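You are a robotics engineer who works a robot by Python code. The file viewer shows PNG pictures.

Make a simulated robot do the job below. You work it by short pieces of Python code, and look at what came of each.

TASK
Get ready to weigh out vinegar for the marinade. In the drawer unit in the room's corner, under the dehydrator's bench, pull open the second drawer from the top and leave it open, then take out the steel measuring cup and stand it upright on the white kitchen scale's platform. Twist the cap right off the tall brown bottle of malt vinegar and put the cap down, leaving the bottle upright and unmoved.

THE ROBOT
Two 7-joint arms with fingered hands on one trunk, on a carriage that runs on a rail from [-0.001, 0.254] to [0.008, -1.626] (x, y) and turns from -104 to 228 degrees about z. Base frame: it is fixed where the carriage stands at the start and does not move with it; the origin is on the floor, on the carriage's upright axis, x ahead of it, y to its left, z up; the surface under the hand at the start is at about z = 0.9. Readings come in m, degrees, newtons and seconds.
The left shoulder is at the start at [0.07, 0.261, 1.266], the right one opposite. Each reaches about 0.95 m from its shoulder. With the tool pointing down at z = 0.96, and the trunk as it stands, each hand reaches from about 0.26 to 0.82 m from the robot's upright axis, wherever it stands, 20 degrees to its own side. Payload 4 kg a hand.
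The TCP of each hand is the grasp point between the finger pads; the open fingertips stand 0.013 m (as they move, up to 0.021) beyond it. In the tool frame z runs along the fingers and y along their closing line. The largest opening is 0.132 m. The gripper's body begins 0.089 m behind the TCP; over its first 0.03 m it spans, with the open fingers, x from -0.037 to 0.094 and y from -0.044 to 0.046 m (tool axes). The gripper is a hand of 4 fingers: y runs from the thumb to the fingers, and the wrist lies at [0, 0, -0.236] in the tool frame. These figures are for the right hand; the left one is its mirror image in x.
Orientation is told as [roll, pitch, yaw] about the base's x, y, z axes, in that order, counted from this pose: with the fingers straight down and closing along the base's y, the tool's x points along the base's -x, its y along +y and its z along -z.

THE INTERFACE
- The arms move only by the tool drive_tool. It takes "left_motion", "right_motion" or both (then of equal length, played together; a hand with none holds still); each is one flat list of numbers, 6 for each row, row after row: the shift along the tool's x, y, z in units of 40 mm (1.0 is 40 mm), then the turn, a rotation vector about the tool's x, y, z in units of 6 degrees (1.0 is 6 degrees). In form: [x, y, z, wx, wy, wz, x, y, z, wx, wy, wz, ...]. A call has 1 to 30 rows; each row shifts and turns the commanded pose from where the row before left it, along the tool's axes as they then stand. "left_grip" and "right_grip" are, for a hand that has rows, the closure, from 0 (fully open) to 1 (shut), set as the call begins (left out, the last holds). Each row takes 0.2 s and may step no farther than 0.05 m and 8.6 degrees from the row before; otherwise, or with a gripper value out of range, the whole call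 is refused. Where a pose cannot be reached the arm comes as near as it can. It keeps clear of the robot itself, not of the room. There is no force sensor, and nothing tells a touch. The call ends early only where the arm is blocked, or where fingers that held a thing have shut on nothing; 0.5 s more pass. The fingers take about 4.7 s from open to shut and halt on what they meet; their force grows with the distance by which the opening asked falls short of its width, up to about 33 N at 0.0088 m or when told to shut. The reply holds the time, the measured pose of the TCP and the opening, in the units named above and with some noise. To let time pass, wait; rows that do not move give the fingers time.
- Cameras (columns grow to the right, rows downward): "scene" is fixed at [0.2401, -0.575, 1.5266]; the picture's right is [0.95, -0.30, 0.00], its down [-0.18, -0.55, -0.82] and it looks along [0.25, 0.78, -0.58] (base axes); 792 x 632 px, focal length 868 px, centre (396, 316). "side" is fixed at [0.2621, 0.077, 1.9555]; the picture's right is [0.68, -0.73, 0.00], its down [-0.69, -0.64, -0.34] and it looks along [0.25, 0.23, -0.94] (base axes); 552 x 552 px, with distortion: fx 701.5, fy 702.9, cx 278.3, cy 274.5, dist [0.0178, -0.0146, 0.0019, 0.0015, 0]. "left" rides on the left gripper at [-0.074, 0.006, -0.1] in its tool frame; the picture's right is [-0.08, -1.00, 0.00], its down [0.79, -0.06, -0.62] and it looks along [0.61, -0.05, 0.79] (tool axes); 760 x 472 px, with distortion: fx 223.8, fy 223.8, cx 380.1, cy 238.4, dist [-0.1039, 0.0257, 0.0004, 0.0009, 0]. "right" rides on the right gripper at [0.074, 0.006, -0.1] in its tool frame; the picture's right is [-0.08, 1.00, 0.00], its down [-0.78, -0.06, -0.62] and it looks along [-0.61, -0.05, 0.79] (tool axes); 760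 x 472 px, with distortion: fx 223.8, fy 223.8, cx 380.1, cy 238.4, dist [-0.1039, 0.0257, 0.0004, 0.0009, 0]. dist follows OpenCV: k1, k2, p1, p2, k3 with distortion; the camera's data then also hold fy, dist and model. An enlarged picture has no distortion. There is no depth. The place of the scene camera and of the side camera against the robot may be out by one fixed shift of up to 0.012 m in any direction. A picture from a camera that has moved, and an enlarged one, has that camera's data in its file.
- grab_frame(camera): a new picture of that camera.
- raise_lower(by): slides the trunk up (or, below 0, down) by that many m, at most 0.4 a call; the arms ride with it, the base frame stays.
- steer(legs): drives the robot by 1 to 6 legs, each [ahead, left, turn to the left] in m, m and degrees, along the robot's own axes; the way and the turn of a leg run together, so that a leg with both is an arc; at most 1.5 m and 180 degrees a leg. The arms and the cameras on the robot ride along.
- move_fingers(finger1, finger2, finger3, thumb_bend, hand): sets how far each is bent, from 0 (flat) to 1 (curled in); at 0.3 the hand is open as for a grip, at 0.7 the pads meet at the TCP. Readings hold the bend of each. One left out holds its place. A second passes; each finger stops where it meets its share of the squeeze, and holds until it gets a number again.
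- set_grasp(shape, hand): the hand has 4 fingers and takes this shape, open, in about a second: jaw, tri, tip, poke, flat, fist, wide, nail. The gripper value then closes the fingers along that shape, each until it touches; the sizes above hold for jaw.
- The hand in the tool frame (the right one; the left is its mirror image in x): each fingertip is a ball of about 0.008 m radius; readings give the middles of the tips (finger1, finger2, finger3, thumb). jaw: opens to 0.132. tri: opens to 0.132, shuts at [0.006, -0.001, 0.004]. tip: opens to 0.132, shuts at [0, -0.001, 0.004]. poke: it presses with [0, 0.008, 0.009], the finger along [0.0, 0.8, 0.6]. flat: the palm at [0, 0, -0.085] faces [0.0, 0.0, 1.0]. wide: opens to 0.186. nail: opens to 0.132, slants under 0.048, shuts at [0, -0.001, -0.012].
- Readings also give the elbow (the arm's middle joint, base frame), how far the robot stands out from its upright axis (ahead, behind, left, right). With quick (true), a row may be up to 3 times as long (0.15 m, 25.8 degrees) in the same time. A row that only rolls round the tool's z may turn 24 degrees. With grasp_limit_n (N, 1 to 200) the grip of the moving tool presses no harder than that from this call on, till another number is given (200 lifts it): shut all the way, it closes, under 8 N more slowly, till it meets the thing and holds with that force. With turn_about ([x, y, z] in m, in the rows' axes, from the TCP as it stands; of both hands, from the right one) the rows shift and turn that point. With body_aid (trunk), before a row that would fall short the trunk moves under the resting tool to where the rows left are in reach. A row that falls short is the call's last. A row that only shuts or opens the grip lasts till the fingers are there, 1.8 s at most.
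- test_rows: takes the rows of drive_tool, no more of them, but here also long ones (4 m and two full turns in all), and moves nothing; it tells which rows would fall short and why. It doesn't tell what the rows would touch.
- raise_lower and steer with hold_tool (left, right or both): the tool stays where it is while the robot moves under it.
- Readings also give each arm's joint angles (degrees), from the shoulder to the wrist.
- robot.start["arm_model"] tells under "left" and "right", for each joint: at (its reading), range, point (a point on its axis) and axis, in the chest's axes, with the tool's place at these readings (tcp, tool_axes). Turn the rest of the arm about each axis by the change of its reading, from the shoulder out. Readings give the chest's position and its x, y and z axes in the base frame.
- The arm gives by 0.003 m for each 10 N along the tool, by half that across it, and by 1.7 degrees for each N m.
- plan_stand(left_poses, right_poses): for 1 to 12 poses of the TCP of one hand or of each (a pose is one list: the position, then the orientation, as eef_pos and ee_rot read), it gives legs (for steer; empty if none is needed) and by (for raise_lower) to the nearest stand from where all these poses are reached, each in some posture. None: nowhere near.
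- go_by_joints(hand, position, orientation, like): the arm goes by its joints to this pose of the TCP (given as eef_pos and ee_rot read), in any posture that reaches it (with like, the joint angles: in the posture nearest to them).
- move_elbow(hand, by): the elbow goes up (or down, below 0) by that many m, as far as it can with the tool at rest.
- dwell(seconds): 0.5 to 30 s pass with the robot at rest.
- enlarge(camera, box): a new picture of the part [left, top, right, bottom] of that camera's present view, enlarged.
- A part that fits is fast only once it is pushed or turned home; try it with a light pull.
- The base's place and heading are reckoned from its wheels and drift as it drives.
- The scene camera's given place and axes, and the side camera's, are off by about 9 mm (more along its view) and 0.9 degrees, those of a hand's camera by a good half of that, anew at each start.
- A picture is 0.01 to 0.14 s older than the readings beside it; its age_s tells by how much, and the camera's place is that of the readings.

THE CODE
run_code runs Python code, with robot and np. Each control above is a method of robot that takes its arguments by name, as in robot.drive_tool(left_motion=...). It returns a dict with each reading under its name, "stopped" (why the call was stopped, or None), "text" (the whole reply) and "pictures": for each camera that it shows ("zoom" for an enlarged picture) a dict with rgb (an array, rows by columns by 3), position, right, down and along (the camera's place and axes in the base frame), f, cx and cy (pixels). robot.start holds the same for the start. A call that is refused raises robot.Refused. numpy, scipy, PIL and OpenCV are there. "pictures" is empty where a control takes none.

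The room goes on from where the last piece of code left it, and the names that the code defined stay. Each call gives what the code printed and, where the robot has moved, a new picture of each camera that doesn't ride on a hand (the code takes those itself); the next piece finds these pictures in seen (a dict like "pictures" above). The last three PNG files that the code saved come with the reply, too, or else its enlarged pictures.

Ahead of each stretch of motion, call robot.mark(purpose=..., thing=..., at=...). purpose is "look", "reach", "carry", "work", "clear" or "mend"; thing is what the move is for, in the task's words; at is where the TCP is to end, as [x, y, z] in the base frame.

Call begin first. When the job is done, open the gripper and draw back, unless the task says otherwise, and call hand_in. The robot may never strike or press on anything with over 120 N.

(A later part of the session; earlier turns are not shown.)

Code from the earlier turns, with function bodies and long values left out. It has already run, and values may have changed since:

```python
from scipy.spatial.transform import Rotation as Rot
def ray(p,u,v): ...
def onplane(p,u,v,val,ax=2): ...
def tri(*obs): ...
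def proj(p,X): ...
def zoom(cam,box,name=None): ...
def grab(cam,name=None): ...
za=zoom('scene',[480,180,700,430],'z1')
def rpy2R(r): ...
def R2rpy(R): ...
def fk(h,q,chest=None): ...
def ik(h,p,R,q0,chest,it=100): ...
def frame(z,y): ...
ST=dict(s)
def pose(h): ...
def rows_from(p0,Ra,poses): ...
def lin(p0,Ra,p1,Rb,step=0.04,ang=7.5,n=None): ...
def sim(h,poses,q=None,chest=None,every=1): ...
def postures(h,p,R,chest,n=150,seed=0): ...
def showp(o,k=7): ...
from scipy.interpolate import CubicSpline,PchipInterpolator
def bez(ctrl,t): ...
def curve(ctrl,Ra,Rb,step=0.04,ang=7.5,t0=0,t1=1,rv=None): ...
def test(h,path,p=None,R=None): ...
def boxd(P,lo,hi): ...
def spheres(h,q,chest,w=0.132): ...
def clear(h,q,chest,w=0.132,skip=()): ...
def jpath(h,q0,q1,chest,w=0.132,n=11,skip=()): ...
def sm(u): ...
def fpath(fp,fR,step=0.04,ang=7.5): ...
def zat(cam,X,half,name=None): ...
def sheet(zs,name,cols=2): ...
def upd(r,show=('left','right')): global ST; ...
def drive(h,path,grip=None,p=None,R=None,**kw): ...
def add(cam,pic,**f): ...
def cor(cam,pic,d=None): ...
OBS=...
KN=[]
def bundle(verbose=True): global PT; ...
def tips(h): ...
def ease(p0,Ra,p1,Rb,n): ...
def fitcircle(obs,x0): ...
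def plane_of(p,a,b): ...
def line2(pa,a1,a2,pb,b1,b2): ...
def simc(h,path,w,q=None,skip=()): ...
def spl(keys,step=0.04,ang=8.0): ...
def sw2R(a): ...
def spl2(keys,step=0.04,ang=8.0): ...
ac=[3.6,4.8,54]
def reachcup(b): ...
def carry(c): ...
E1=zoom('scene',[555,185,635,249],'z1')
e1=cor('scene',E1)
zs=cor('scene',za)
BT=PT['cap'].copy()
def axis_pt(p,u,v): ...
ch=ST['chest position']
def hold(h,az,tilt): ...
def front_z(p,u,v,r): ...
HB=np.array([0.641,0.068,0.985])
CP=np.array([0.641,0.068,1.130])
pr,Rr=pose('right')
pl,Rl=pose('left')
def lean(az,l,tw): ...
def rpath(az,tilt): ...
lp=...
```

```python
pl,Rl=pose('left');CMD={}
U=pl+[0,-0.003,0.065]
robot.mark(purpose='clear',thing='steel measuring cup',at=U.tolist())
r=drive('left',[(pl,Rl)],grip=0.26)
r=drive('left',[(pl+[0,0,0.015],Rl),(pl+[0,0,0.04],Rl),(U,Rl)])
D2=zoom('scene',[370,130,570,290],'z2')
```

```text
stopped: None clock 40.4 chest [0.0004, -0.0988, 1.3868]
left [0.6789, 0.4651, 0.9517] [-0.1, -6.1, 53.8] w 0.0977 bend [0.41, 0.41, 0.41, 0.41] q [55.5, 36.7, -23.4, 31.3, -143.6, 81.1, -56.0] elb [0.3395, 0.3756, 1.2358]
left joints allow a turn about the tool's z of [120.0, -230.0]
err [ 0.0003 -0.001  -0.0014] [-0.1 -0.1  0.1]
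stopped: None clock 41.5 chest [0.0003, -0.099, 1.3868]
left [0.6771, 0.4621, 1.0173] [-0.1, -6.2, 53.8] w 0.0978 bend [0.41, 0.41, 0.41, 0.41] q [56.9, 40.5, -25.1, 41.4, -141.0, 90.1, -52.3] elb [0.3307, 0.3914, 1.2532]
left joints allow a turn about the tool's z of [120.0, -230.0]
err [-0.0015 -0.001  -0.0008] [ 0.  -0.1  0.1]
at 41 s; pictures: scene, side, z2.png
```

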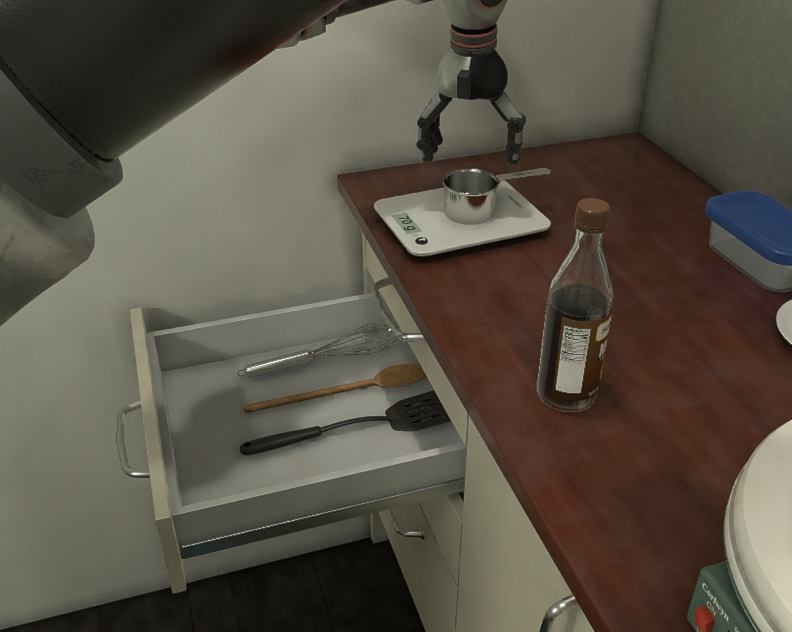

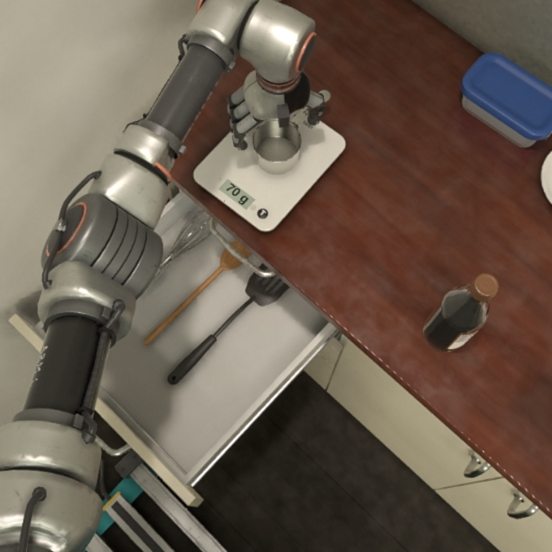

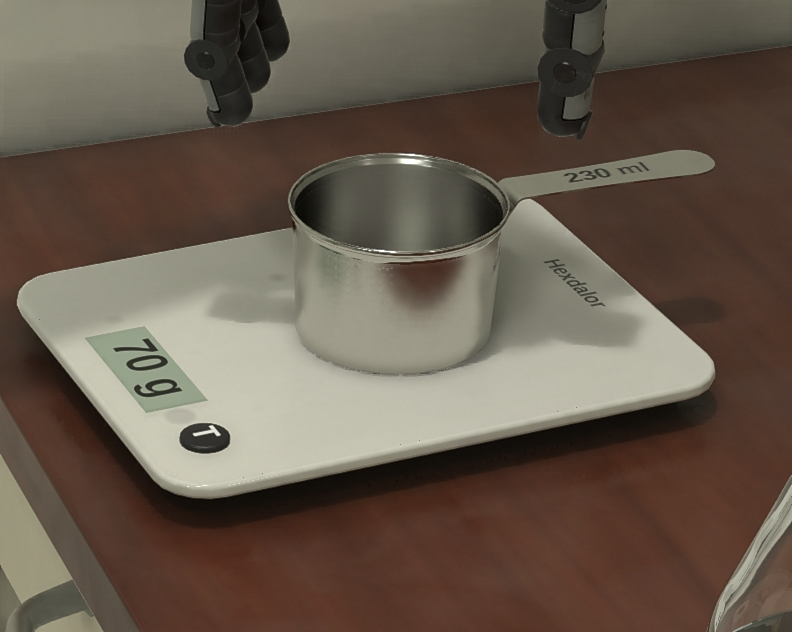

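```python
from scipy.spatial.transform import Slerp
def resample(p,R,path,n):
    P=np.array([p]+[x[0] for x in path]);t=np.linspace(0,1,len(P));S=Slerp(t,Rot.from_matrix([R]+[x[1] for x in path]));f=PchipInterpolator(t,P)
    return [(f(u),S(u).as_matrix()) for u in np.arange(1,n+1)/n]
def drive2(lp,rp,go=True,**kw):
    pl,Rl=CMD.get('left') or pose('left');pr,Rr=CMD.get('right') or pose('right');n=max(len(lp),len(rp))
    a=dict(left_motion=rows_from(pl,Rl,resample(pl,Rl,lp,n)),right_motion=rows_from(pr,Rr,resample(pr,Rr,rp,n)))
    t=robot.test_rows(**a)['text'].split('\n')[0];print(n,t)
    if not t.startswith('every') or not go:return None
    r=upd(robot.drive_tool(**a,**kw))
    for h,pa in (('left',lp),('right',rp)):
        CMD[h]=pa[-1] if r['stopped'] is None else None;print('err',h,(pose(h)[0]-pa[-1][0]).round(4))
    return r
CMD={};pl,Rl=pose('left');pr,Rr=pose('right')
CP=np.array([0.641,0.068,1.132])
lp=spl2([(pl,ac),([0.665,0.39,1.10],[2,2,15]),([0.645,0.2,1.185],[0,0,-60]),([0.641,0.085,1.185],[0,0,-100]),(CP+[0,0,0.04],[0,0,-110])],ang=8.2)
rp,Rb=rpath(42,20)
robot.mark(purpose='reach',thing='tall brown bottle of malt vinegar',at=HB.tolist())
r=drive2(lp,rp,left_grip=0.58,right_grip=0.22)
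gL=grab('left','l');gR=grab('right','r');F1=zat('left',PT['cap'],55,'z1')
```

```text
21 every row is in reach
stopped: None clock 46.2 chest [0.0003, -0.0985, 1.387]
left [0.6438, 0.0694, 1.1737] [0.0, 0.2, -110.1] w 0.0552 bend [0.53, 0.53, 0.53, 0.53] q [82.4, 26.8, -71.3, 68.8, -102.2, 101.6, -160.4] elb [0.4161, 0.3002, 1.3517]
right [0.5812, 0.0155, 1.0144] [0.3, 69.8, -137.3] w 0.1028 bend [0.39, 0.39, 0.39, 0.39] q [31.5, 16.2, -76.5, 95.5, -22.0, -35.2, 152.3] elb [0.2687, -0.435, 1.0774]
left joints allow a turn about the tool's z of [10.0, -330.0]
right joints allow a turn about the tool's z of [80.0, -360.0]
err left [0.0028 0.0014 0.0017]
err right [-0.0004  0.0009  0.0003]
at 46 s; pictures: scene, side, l.png, r.png, z1.png
```

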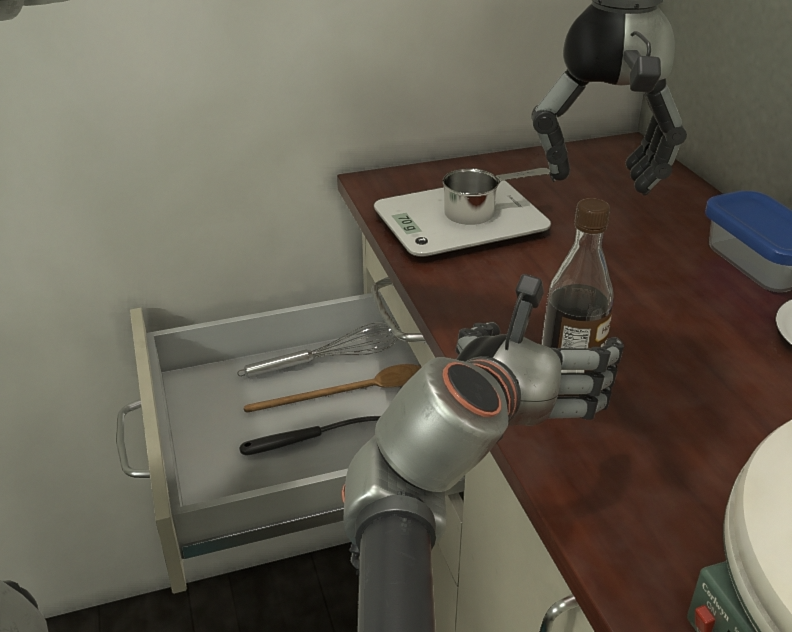

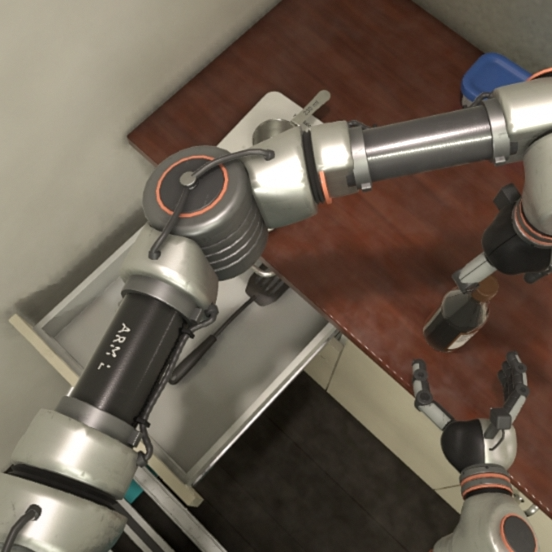

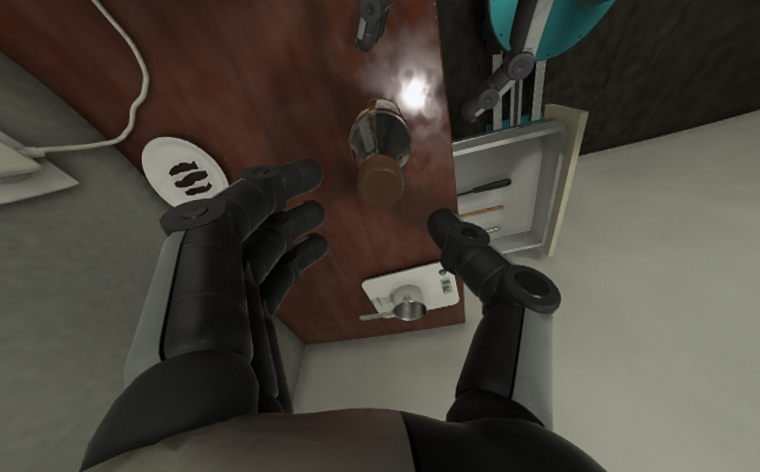

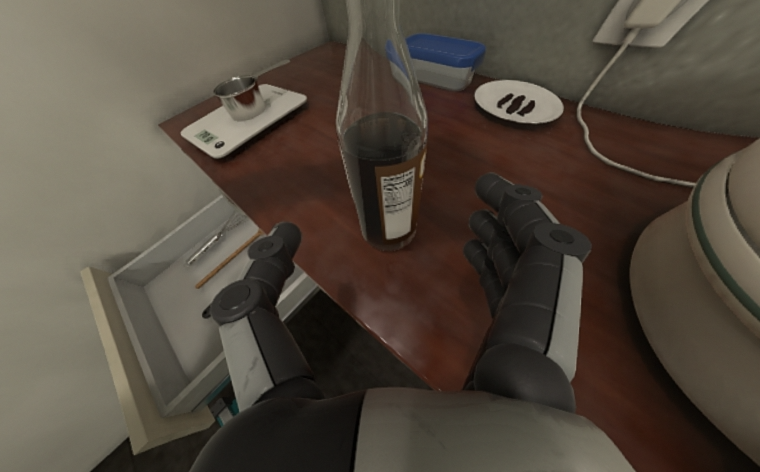

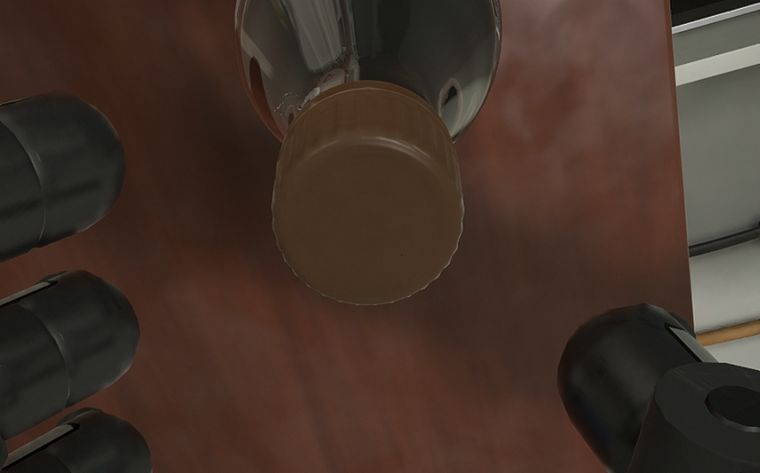

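```python
print(proj(cor('left',F1),np.r_[[PT['cap']],tips('left')]));print(proj(cor('right',gR),np.r_[tips('right'),[[0.6407,0.0676,1.03],[0.6407,0.0676,0.985],[0.6407,0.0676,0.9]]]))
add('left',F1,cap=(368,221));add('scene',E1,cap=(388,193))
add('right',gR,corner=(159,124));add('scene',seen['scene'],corner=(337,175))
for X,uv in zip(tips('right'),[(491,189),(484,224),(476,252),(286,237)]):KN.append(('right',gR,X,uv))
bundle(False);print(PT['cap'],PT['corner'],PT['spot'])
BT=PT['cap'].copy();gr=cor('right',gR)
for uv in ((337,125),(428,125),(350,190),(421,190),(347,10),(399,10)):print(axis_pt(gr,*uv))
print(onplane(cor('left',F1),368,221,BT[2]))
```

```text
[[366.0393 216.8371]
 [ 39.0122 161.0986]
 [ 67.7265 327.7141]
 [ 88.6162 464.3649]
 [626.981  370.5271]]
[[493.2695 181.531 ]
 [485.9116 219.6015]
 [480.1327 248.5205]
 [287.3839 234.5603]
 [382.3391 127.5525]
 [385.7442 174.6016]
 [389.5853 228.9063]]
scene [0.0006 0.0008 0.0019] [ 0.0846 -0.2191  0.1281]
side [ 0.0039  0.0014 -0.0072] [-0.8155  0.1035 -0.3635]
left [0.0035 0.0031 0.0059] [-0.1035 -0.2636  0.0204]
right [-0.0011 -0.0032 -0.0049] [-0.2366 -0.0414  0.3145]
rms 0.6831930020773983 [('scene', 'cap', np.float64(2.8))]
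[0.6402 0.0683 1.1348] [0.5374 0.684  0.8964] [0.6529 0.5152 0.9143]
(0.0292, 1.0407)
(-0.0338, 1.0356)
(0.0318, 0.9787)
(-0.0337, 0.9718)
(0.0113, 1.0982)
(-0.0143, 1.0961)
[0.6406 0.0684 1.1348]
at 46 s; pictures: none, as the robot has not moved
```

```python
def sync(h,k=0.8):
    p,R=CMD[h];CMD[h]=(p+k*(pose(h)[0]-p),R)
sync('right');p,R=CMD['right']
HB=np.array([0.641,0.0675,0.985])-Rb[:,2]*0.004
robot.mark(purpose='reach',thing='tall brown bottle of malt vinegar',at=HB.tolist())
LP=[pose('left')[0]]
r=drive('right',ease(p,R,HB,Rb,5));LP.append(pose('left')[0])
e=Rb.T@(pose('right')[0]-HB);print(e)
if r['stopped'] is None and abs(e[1])<0.003:
    r=drive('right',[(HB,Rb)],grip=1,grasp_limit_n=200);LP.append(pose('left')[0])
print(tips('right'),LP)
gR=grab('right','r');F2=zat('left',PT['cap'],55,'z1')
```

```text
stopped: None clock 47.7 chest [0.0013, -0.0997, 1.3844]
right [0.6364, 0.0654, 0.9867] [-0.1, 70.0, -138.0] w 0.1028 bend [0.39, 0.39, 0.39, 0.39] q [30.5, 3.2, -68.5, 76.0, -20.6, -25.8, 144.5] elb [0.2696, -0.3545, 1.0683]
right joints allow a turn about the tool's z of [50.0, -360.0]
err [-0.0018  0.0004  0.0003] [0.  0.  0.1]
[-0.0001 -0.0015 -0.0011]
stopped: None clock 50.6 chest [0.0012, -0.0993, 1.3844]
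right [0.6369, 0.0658, 0.9869] [0.1, 69.9, -137.9] w 0.0568 bend [0.53, 0.53, 0.53, 0.53] q [30.5, 3.1, -68.5, 75.9, -20.6, -25.8, 144.5] elb [0.2696, -0.3545, 1.0683]
right joints allow a turn about the tool's z of [50.0, -360.0]
err [-0.0013  0.0008  0.0005] [-0.1  0.1  0. ]
[[0.6705 0.046  1.0064]
 [0.6648 0.041  0.9853]
 [0.6593 0.0357 0.9636]
 [0.6134 0.0956 0.9859]] [array([0.6438, 0.0694, 1.1737]), array([0.6439, 0.069 , 1.1738]), array([0.6438, 0.0694, 1.1738])]
at 51 s; pictures: scene, side, r.png, z1.png
```

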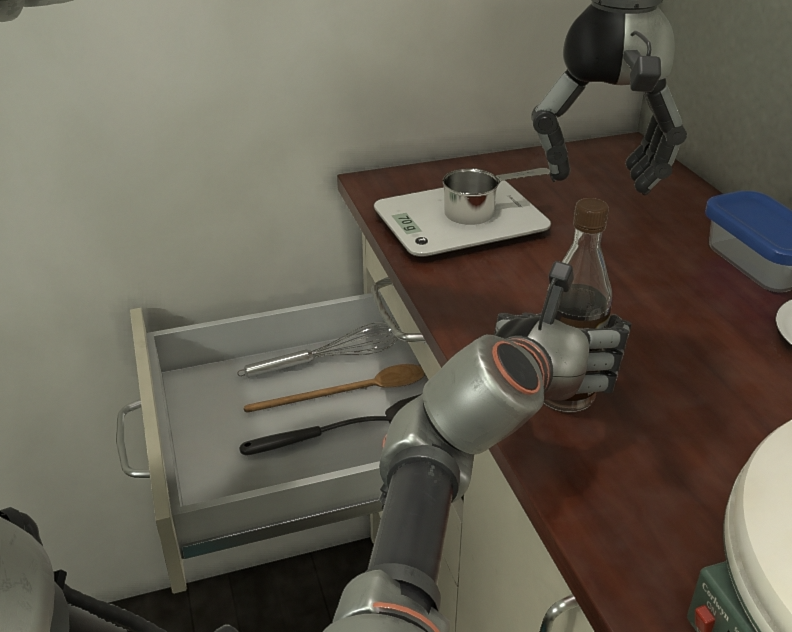

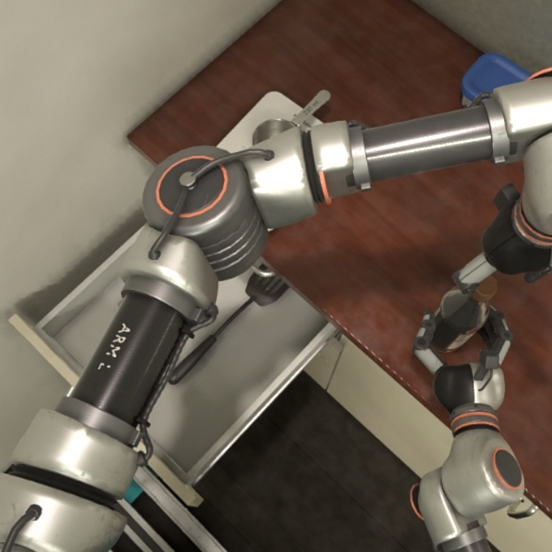

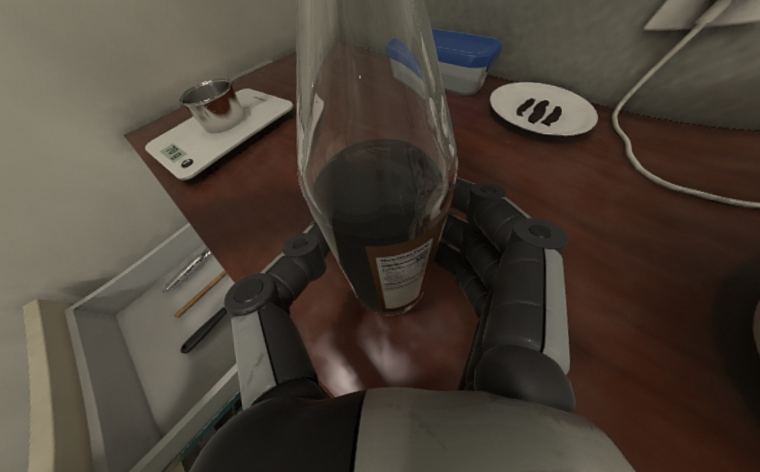

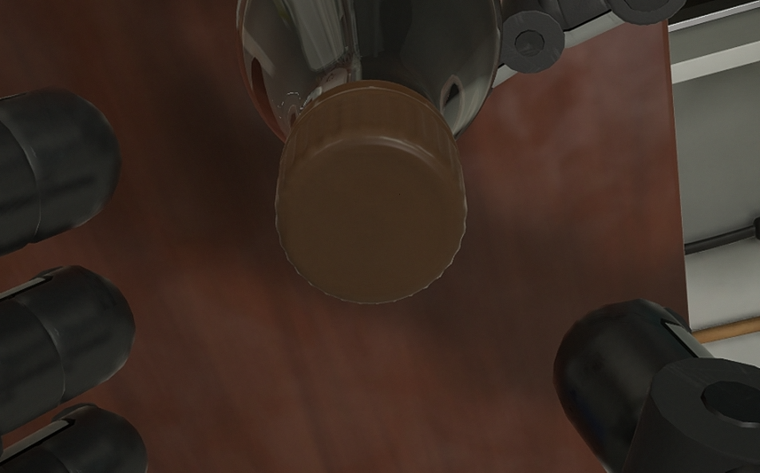

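```python
c=onplane(cor('left',F2),371,220,1.135);print(c)
CP=np.array([c[0],c[1],1.131])
p,R=CMD['left'];CMD['left']=(np.mean(LP,0),R);p=CMD['left'][0]
Y0=-114;Rk=rpy2R([0,0,Y0])
robot.mark(purpose='reach',thing='cap of the malt vinegar bottle',at=CP.tolist())
r=drive('left',ease(p,R,CP,Rk,4))
if r['stopped'] is None and np.linalg.norm(pose('left')[0]-CP)<0.0025:
    r=drive('left',[(CP,Rk)],grip=1,grasp_limit_n=200)
print(tips('left'),ST['left_fingertips'])
gL=grab('left','l');E2=zoom('scene',[520,140,680,268],'z1')
```

```text
[0.6396 0.069  1.135 ]
stopped: None clock 51.8 chest [0.0012, -0.0992, 1.3844]
left [0.64, 0.0699, 1.1308] [0.1, -0.1, -114.0] w 0.0552 bend [0.53, 0.53, 0.53, 0.53] q [79.1, 27.6, -72.7, 70.0, -103.4, 97.9, -163.9] elb [0.4124, 0.3077, 1.3295]
left joints allow a turn about the tool's z of [0.0, -340.0]
err [ 0.0004  0.0009 -0.0002] [-0.1 -0.1  0. ]
stopped: None clock 54.7 chest [0.0013, -0.0995, 1.3844]
left [0.64, 0.0697, 1.1307] [0.2, 0.0, -114.0] w 0.0156 bend [0.73, 0.6, 0.76, 0.64] q [79.0, 27.7, -72.7, 70.3, -103.4, 97.8, -163.8] elb [0.4106, 0.3094, 1.327]
left joints allow a turn about the tool's z of [0.0, -340.0]
err [ 0.0004  0.0007 -0.0003] [-0.1 -0.2  0. ]
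[[0.6325 0.0481 1.128 ]
 [0.6622 0.0598 1.1261]
 [0.6439 0.0937 1.1311]
 [0.6236 0.0766 1.1288]] [[-0.0228, 0.0019, 0.0027], [0.0, 0.0243, 0.0047], [0.0235, -0.0062, -0.0004], [-0.0004, -0.0178, 0.0018]]
at 55 s; pictures: scene, side, l.png, z1.png
```

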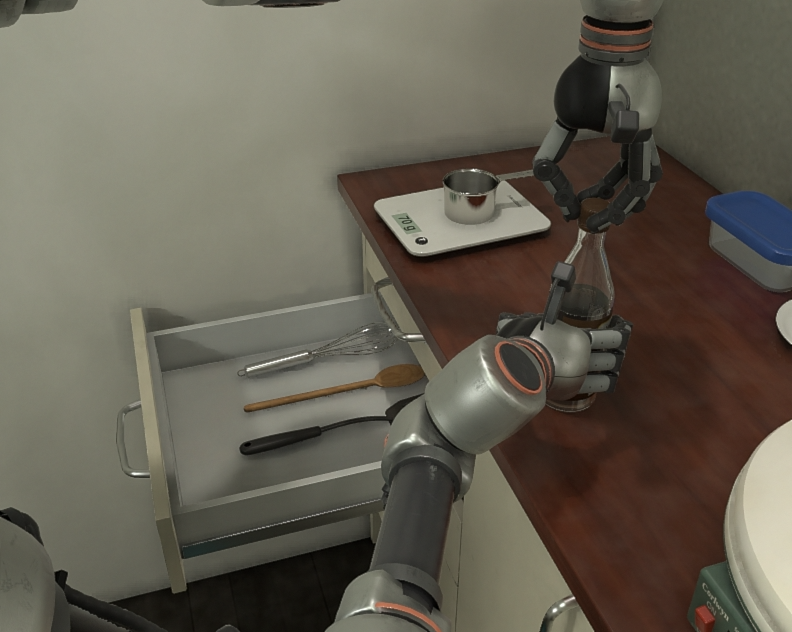

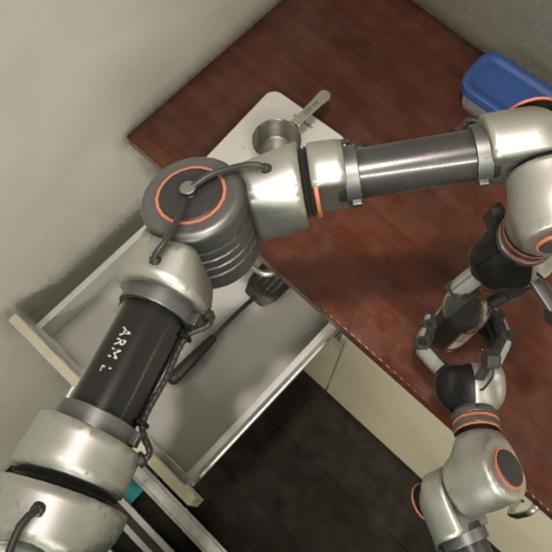

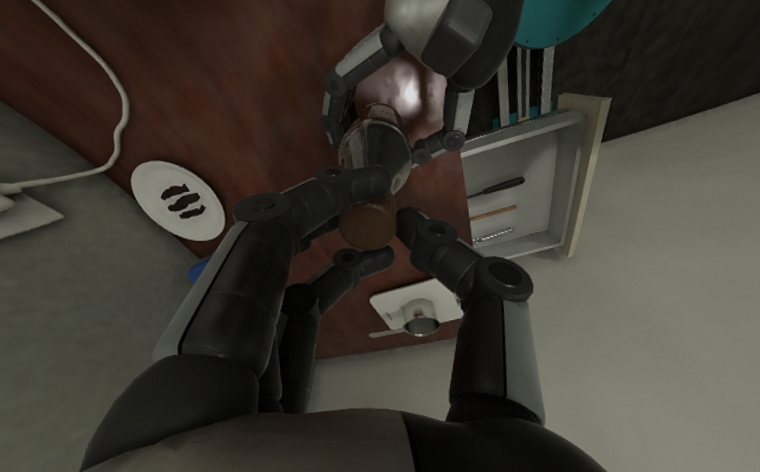

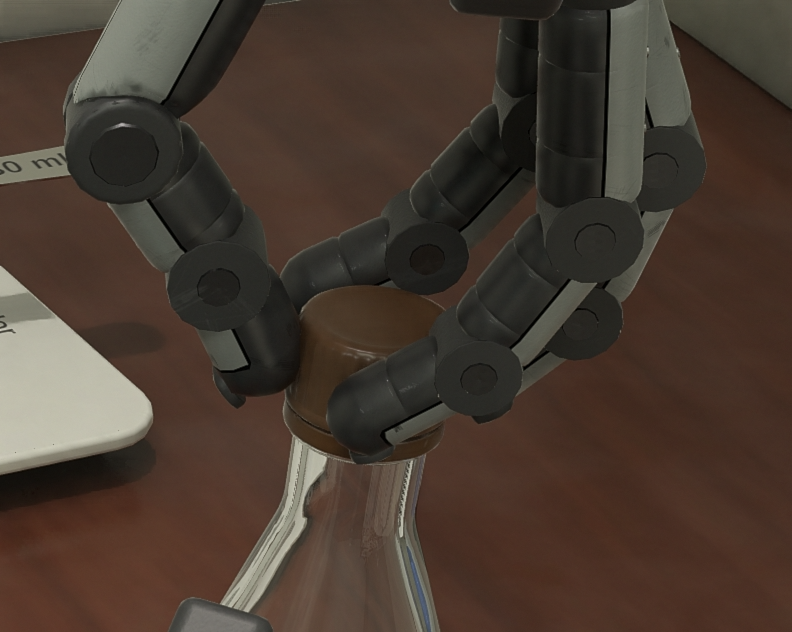

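```python
K0=zoom('left',[319,195,415,255]);Rr0=grab('right')
p,R=pose('left')
cc=onplane(cor('left',gL),367,225,1.135);ct=R.T@(cc-p);print(cc,ct)
ct=np.array([np.clip(ct[0],-0.003,0.003),0.004,0]);c0=CMD['left'][0]+Rk@ct;c1=np.array([0.640,0.068,1.131]);print(c0)
PITCH=0.003
def capturn(angs):
    out=[]
    for a in angs:
        RR=rpy2R([0,0,Y0+a]);cz=c0+(c1-c0)*min(1,a/40)+[0,0,PITCH*a/360];out.append((cz-RR@ct,RR))
    return out
robot.mark(purpose='work',thing='cap of the malt vinegar bottle',at=c1.tolist())
r=drive('left',capturn([4]+list(np.linspace(10,90,11))))
print(ST['left_fingertips'],ST['right_eef_pos'],ST['right_ee_rot'],ST['right_bend'])
K1=zoom('left',[319,195,415,255]);Rr1=grab('right');sheet([K0,K1,Rr0,Rr1],'z2');E3=zoom('scene',[520,140,680,268],'z1')
```

```text
[0.6414 0.0646 1.135 ] [-0.0041  0.0034 -0.0043]
[0.642  0.0647 1.131 ]
stopped: None clock 57.6 chest [0.0012, -0.1, 1.3847]
left [0.6359, 0.0641, 1.1319] [0.1, 0.3, -23.8] w 0.0108 bend [0.74, 0.58, 0.79, 0.65] q [76.0, 26.4, -67.0, 70.9, -107.7, 101.5, -73.6] elb [0.4105, 0.3, 1.3127]
left joints allow a turn about the tool's z of [100.0, -250.0]
err [ 0.0003 -0.0015  0.0001] [0.2 0.2 0.2]
[[-0.0226, -0.0025, 0.0029], [-0.0005, 0.0284, 0.0045], [0.024, -0.0117, -0.0028], [0.0006, -0.0133, 0.0024]] [0.6369, 0.0651, 0.9871] [1.1, 70.0, -136.7] [0.52, 0.52, 0.52, 0.53]
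at 58 s; pictures: scene, side, z2.png, z1.png
```

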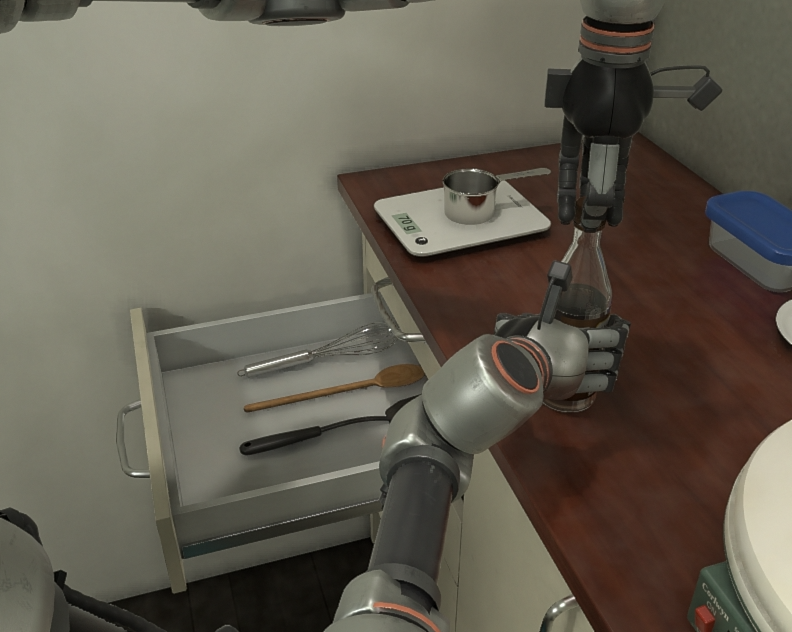

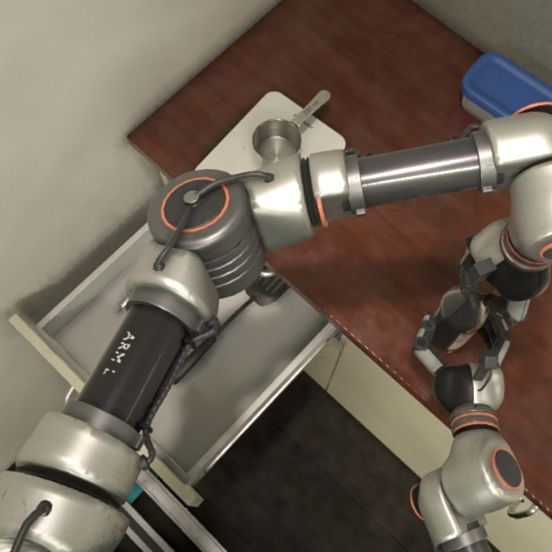

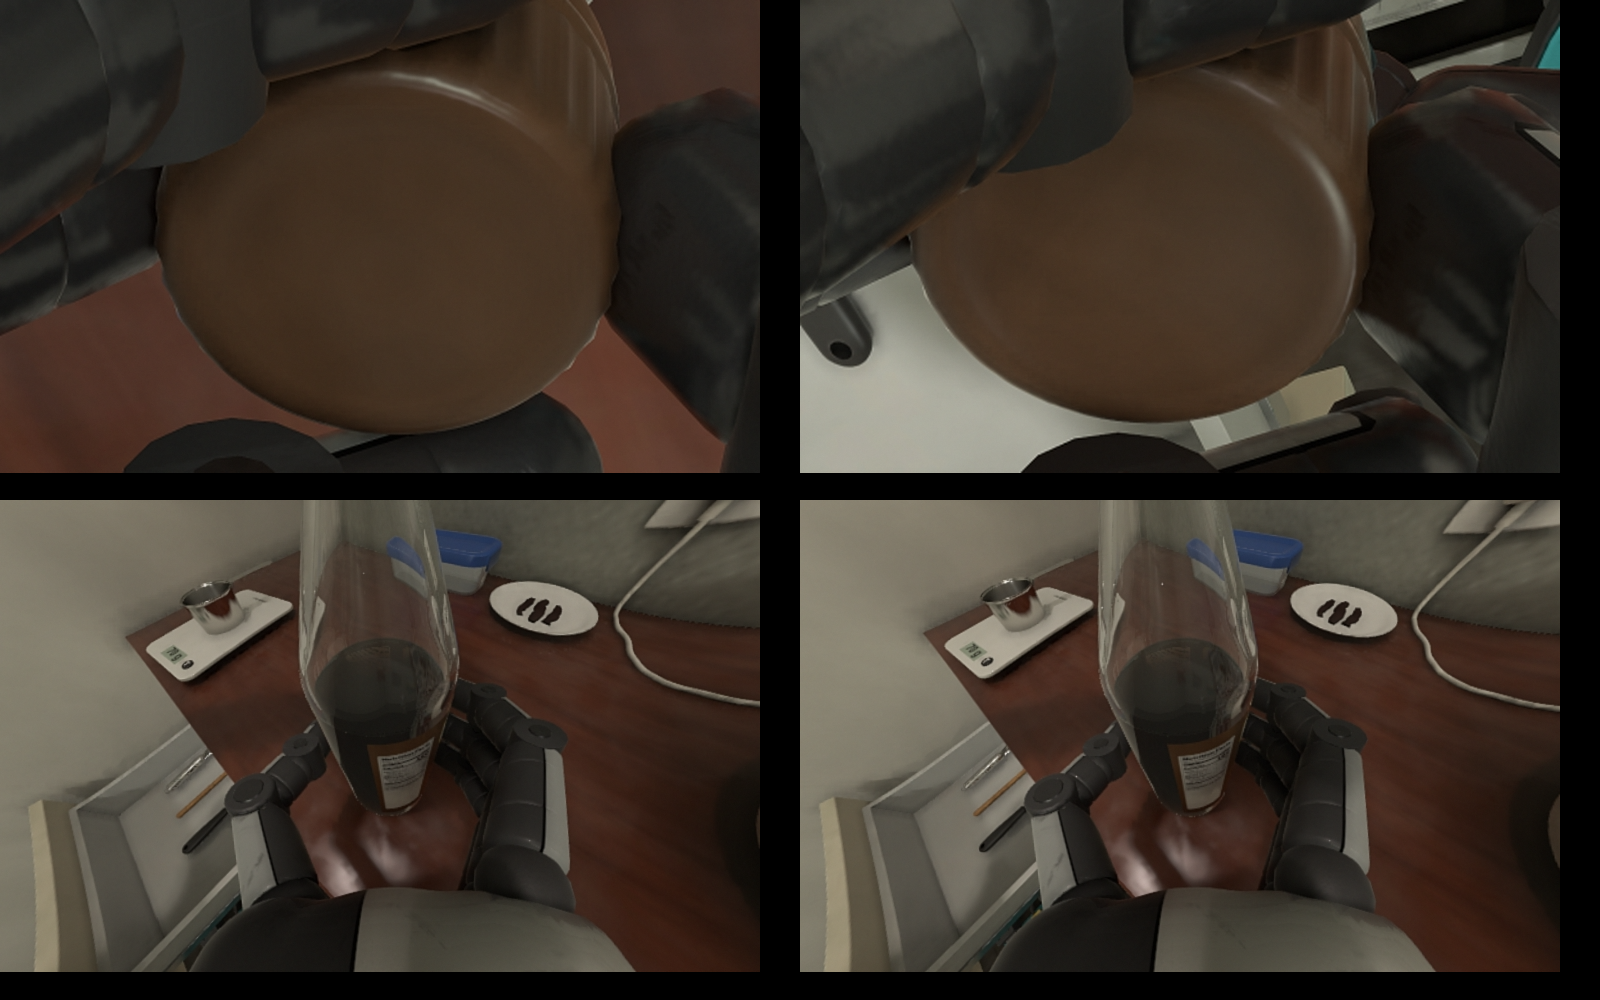

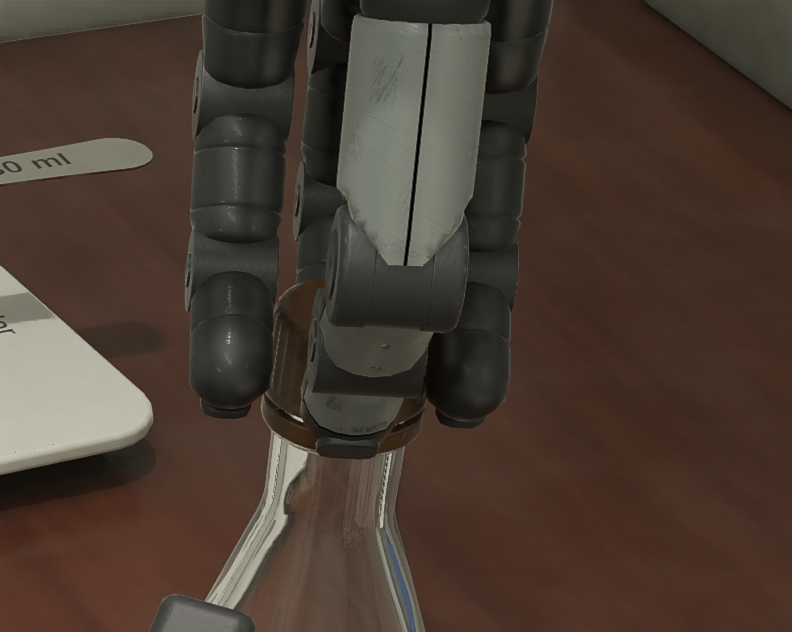

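```python
E4=zoom('scene',[555,185,635,249],'z1')
p,R=pose('left')
for z in (1.135,1.137):
    cc=onplane(cor('left',K1),340,238,z);print(cc,R.T@(cc-p))
```

```text
[0.64   0.0709 1.135 ] [-0.001   0.0079 -0.0031]
[0.6413 0.0702 1.137 ] [-0.0024  0.0078 -0.0051]
at 58 s; pictures: z1.png
```

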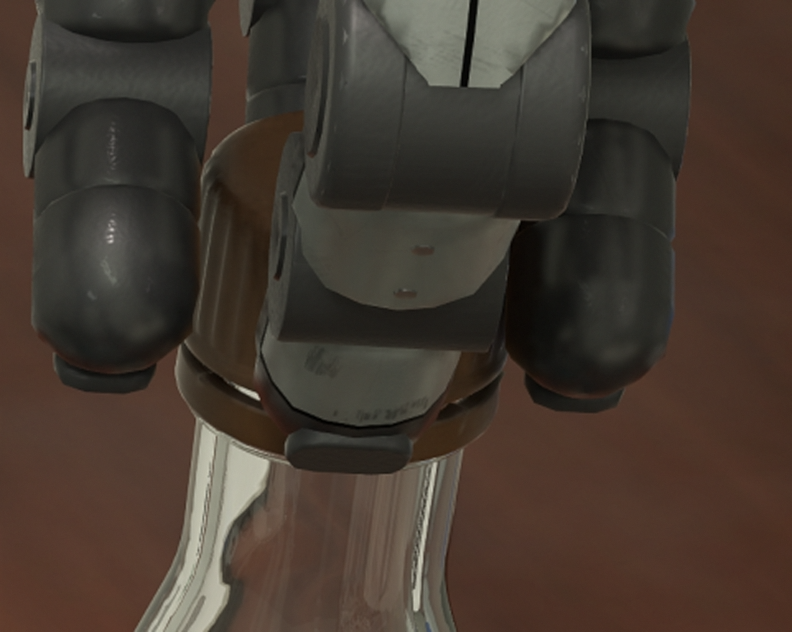

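```python
ct=np.array([-0.0015,0.0075,0]);c1=np.array([0.640,0.0685,1.131]);PITCH=0.0034
sync('left',0.5);p,R=CMD['left'];cs=p+R@ct-[0,0,PITCH*90/360]
def capturn(angs,a0):
    out=[]
    for a in angs:
        RR=rpy2R([0,0,Y0+a]);cz=cs+(c1-cs)*min(1,(a-a0)/40)+[0,0,PITCH*a/360];out.append((cz-RR@ct,RR))
    return out
path=capturn(np.linspace(90,330,30)[1:],90);test('left',path)
robot.mark(purpose='work',thing='cap of the malt vinegar bottle',at=path[-1][0].tolist())
r=drive('left',path)
print(ST['left_fingertips'],ST['right_eef_pos'],ST['right_ee_rot'],ST['right_bend'])
K2=zoom('left',[319,195,415,255]);Rr2=grab('right');sheet([K2,Rr2],'z2');E5=zoom('scene',[555,185,635,249],'z1')
```

```text
29 1 every row is in reach
stopped: None clock 63.9 chest [0.0013, -0.1, 1.3849]
left [0.6355, 0.0754, 1.1347] [0.2, 0.2, -144.0] w 0.0093 bend [0.74, 0.58, 0.8, 0.66] q [72.9, 26.9, -60.7, 72.2, -111.8, 104.5, 164.6] elb [0.4053, 0.3059, 1.2994]
left joints allow a turn about the tool's z of [340.0, -10.0]
err [-0.0013 -0.      0.0006] [-0.  -0.3 -0. ]
[[-0.0234, -0.0017, 0.0035], [-0.0008, 0.0291, 0.0053], [0.0233, -0.0155, -0.0035], [0.0008, -0.0126, 0.001]] [0.6366, 0.0639, 0.9867] [0.3, 69.9, -137.7] [0.52, 0.52, 0.53, 0.53]
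at 64 s; pictures: scene, side, z2.png, z1.png
```

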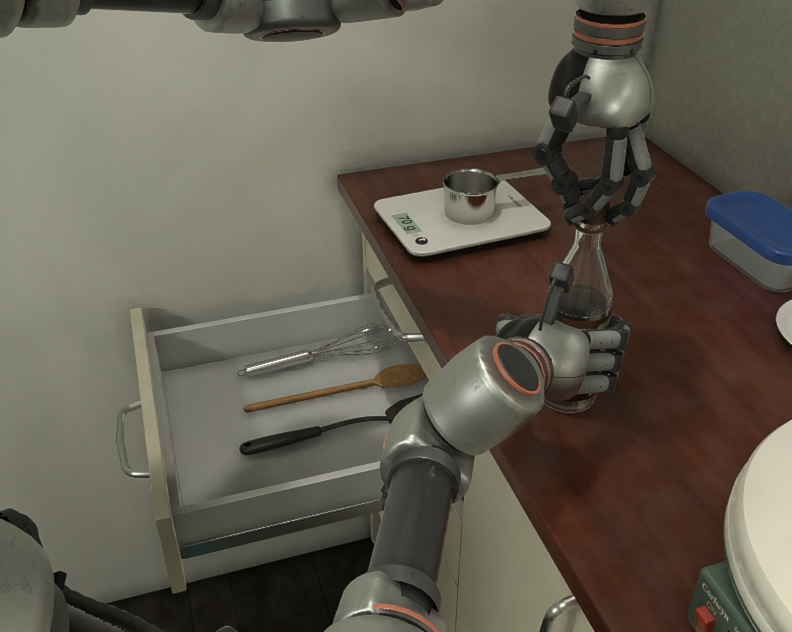

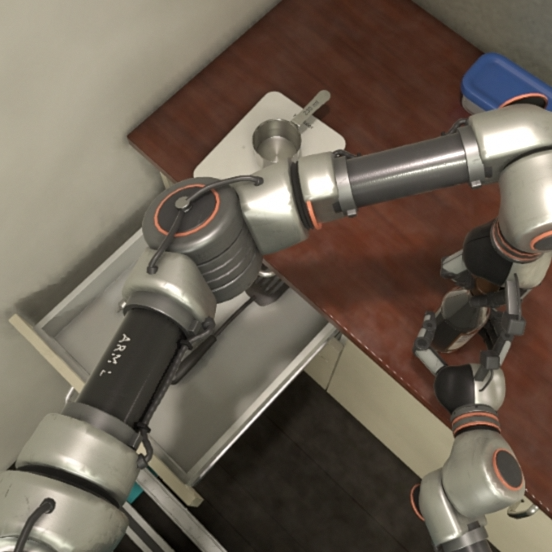

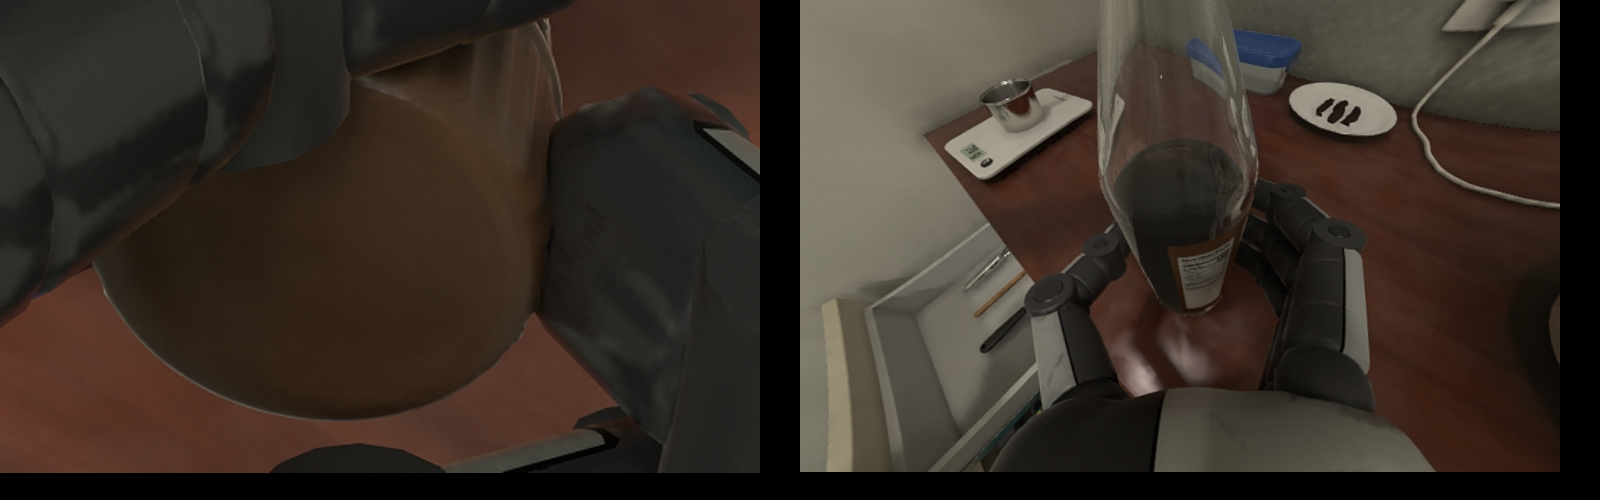

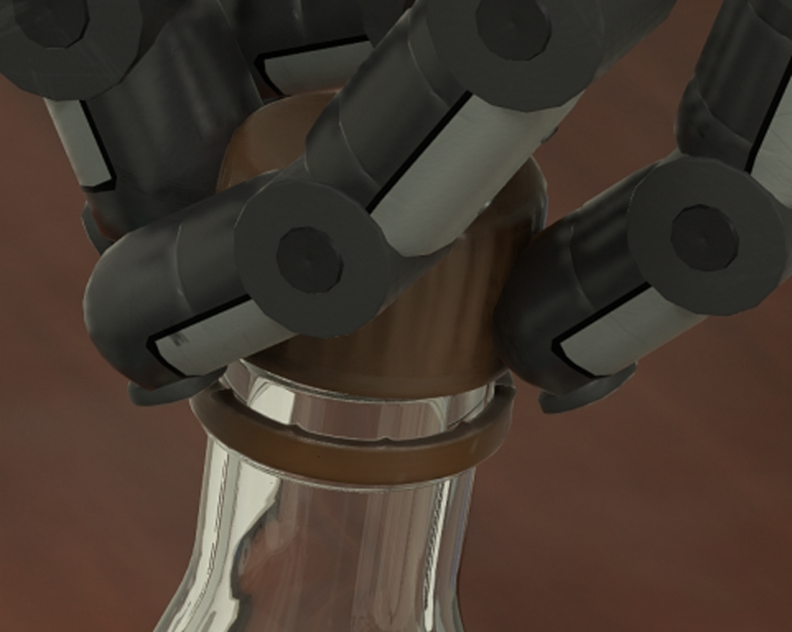

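```python
p,R=CMD['left']
robot.mark(purpose='work',thing='cap of the malt vinegar bottle',at=(p+[0,0,0.004]).tolist())
r=drive('left',lin(p,R,p+[0,0,0.004],R,n=2))
print(ST['left_fingertips'],ST['right_eef_pos'],ST['right_ee_rot'],ST['right_bend'])
E6=zoom('scene',[555,185,635,249],'z1')
```

```text
stopped: None clock 64.8 chest [0.0014, -0.0998, 1.3849]
left [0.6362, 0.0762, 1.1389] [0.1, 0.0, -143.6] w 0.0092 bend [0.73, 0.58, 0.78, 0.66] q [73.1, 26.8, -60.6, 72.3, -111.6, 104.9, 165.0] elb [0.405, 0.3068, 1.3011]
left joints allow a turn about the tool's z of [340.0, -10.0]
err [-0.0006  0.0008  0.0008] [-0.1 -0.1  0.4]
[[-0.0232, 0.0004, 0.0053], [-0.0008, 0.0291, 0.0053], [0.0237, -0.0112, -0.0006], [-0.0001, -0.0142, 0.0017]] [0.6368, 0.0652, 0.9871] [0.3, 70.0, -137.8] [0.52, 0.52, 0.53, 0.53]
at 65 s; pictures: scene, side, z1.png
```

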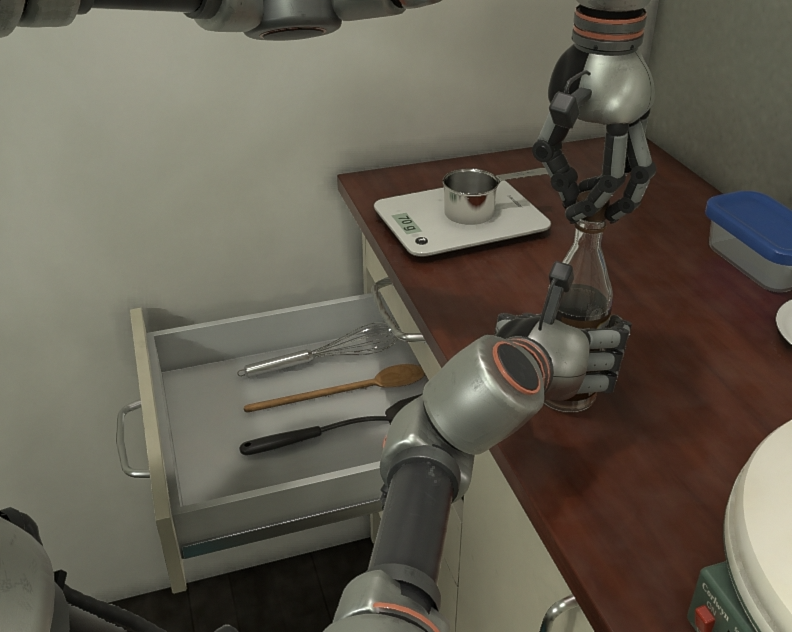

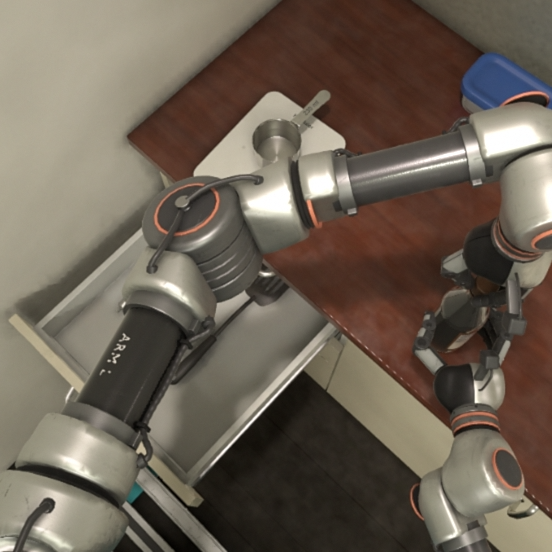

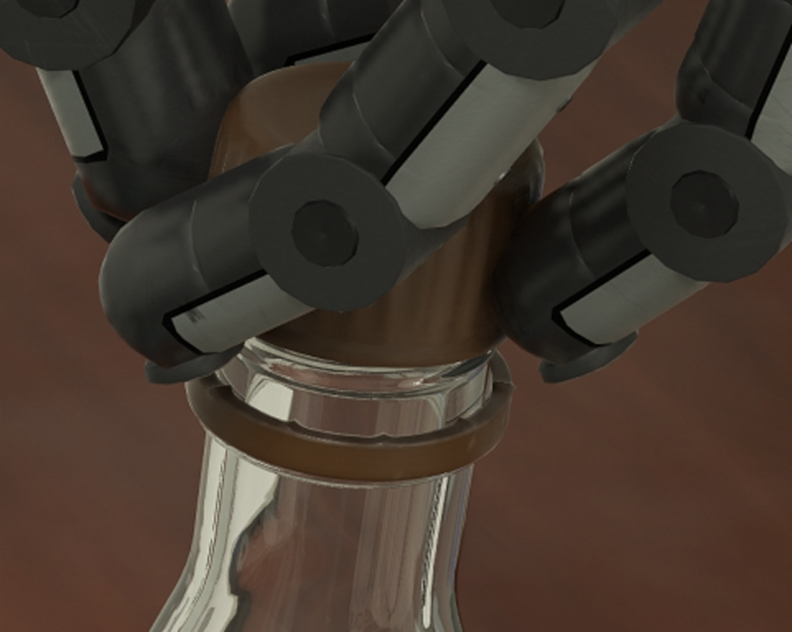

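```python
sync('left');p,R=CMD['left'];a0=[0,0,-144];a1=[0,0,-160]
PUT=np.array([0.655,0.24,0.914])
test('left',[(p+[0,0,0.035],R),(np.array([0.645,0.16,1.16]),R),(PUT+[0,0,0.1],sw2R(a1)),(PUT,sw2R(a1))])
path=[(p+[0,0,d],R) for d in (0.005,0.012,0.022)]+spl2([(p+[0,0,0.022],a0),(p+[0,0.012,0.036],a0),([0.643,0.16,1.155],[0,0,-150]),([0.653,0.232,1.04],[0,0,-158]),(PUT+[0,0,0.05],a1)],step=0.03)+[(PUT+[0,0,0.032],sw2R(a1)),(PUT+[0,0,0.02],sw2R(a1))]
t=robot.test_rows(left_motion=rows_from(p,R,path+[(PUT,sw2R(a1))]))['text'];print(t)
if t.startswith('every'):
    robot.mark(purpose='carry',thing='cap of the malt vinegar bottle',at=PUT.tolist())
    r=drive('left',path)
print(ST['left_fingertips'])
gL=grab('left','l');M1=zat('right',PUT,45,'z1');M2=zat('scene',PUT+[0,0,0.01],50,'z2')
```

```text
4 1 every row is in reach
every row is in reach
left fingertips at the last pose, as now bent (base frame): [[0.632, 0.231, 0.909], [0.664, 0.211, 0.909], [0.671, 0.257, 0.914], [0.649, 0.252, 0.911]]
stopped: None clock 68.4 chest [0.0013, -0.0996, 1.3849]
left [0.6532, 0.2392, 0.9333] [0.2, 0.0, -159.6] w 0.0074 bend [0.73, 0.58, 0.78, 0.67] q [58.5, 36.3, -63.1, 55.4, -114.4, 81.4, 125.4] elb [0.3473, 0.3598, 1.2307]
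left joints allow a turn about the tool's z of [300.0, -50.0]
err [-0.0018 -0.0008 -0.0007] [-0.2 -0.1  0.4]
[[-0.023, -0.0007, 0.0049], [-0.0008, 0.0291, 0.0053], [0.0234, -0.0111, 0.0001], [-0.0005, -0.0139, 0.0028]]
at 68 s; pictures: scene, side, l.png, z1.png, z2.png
```

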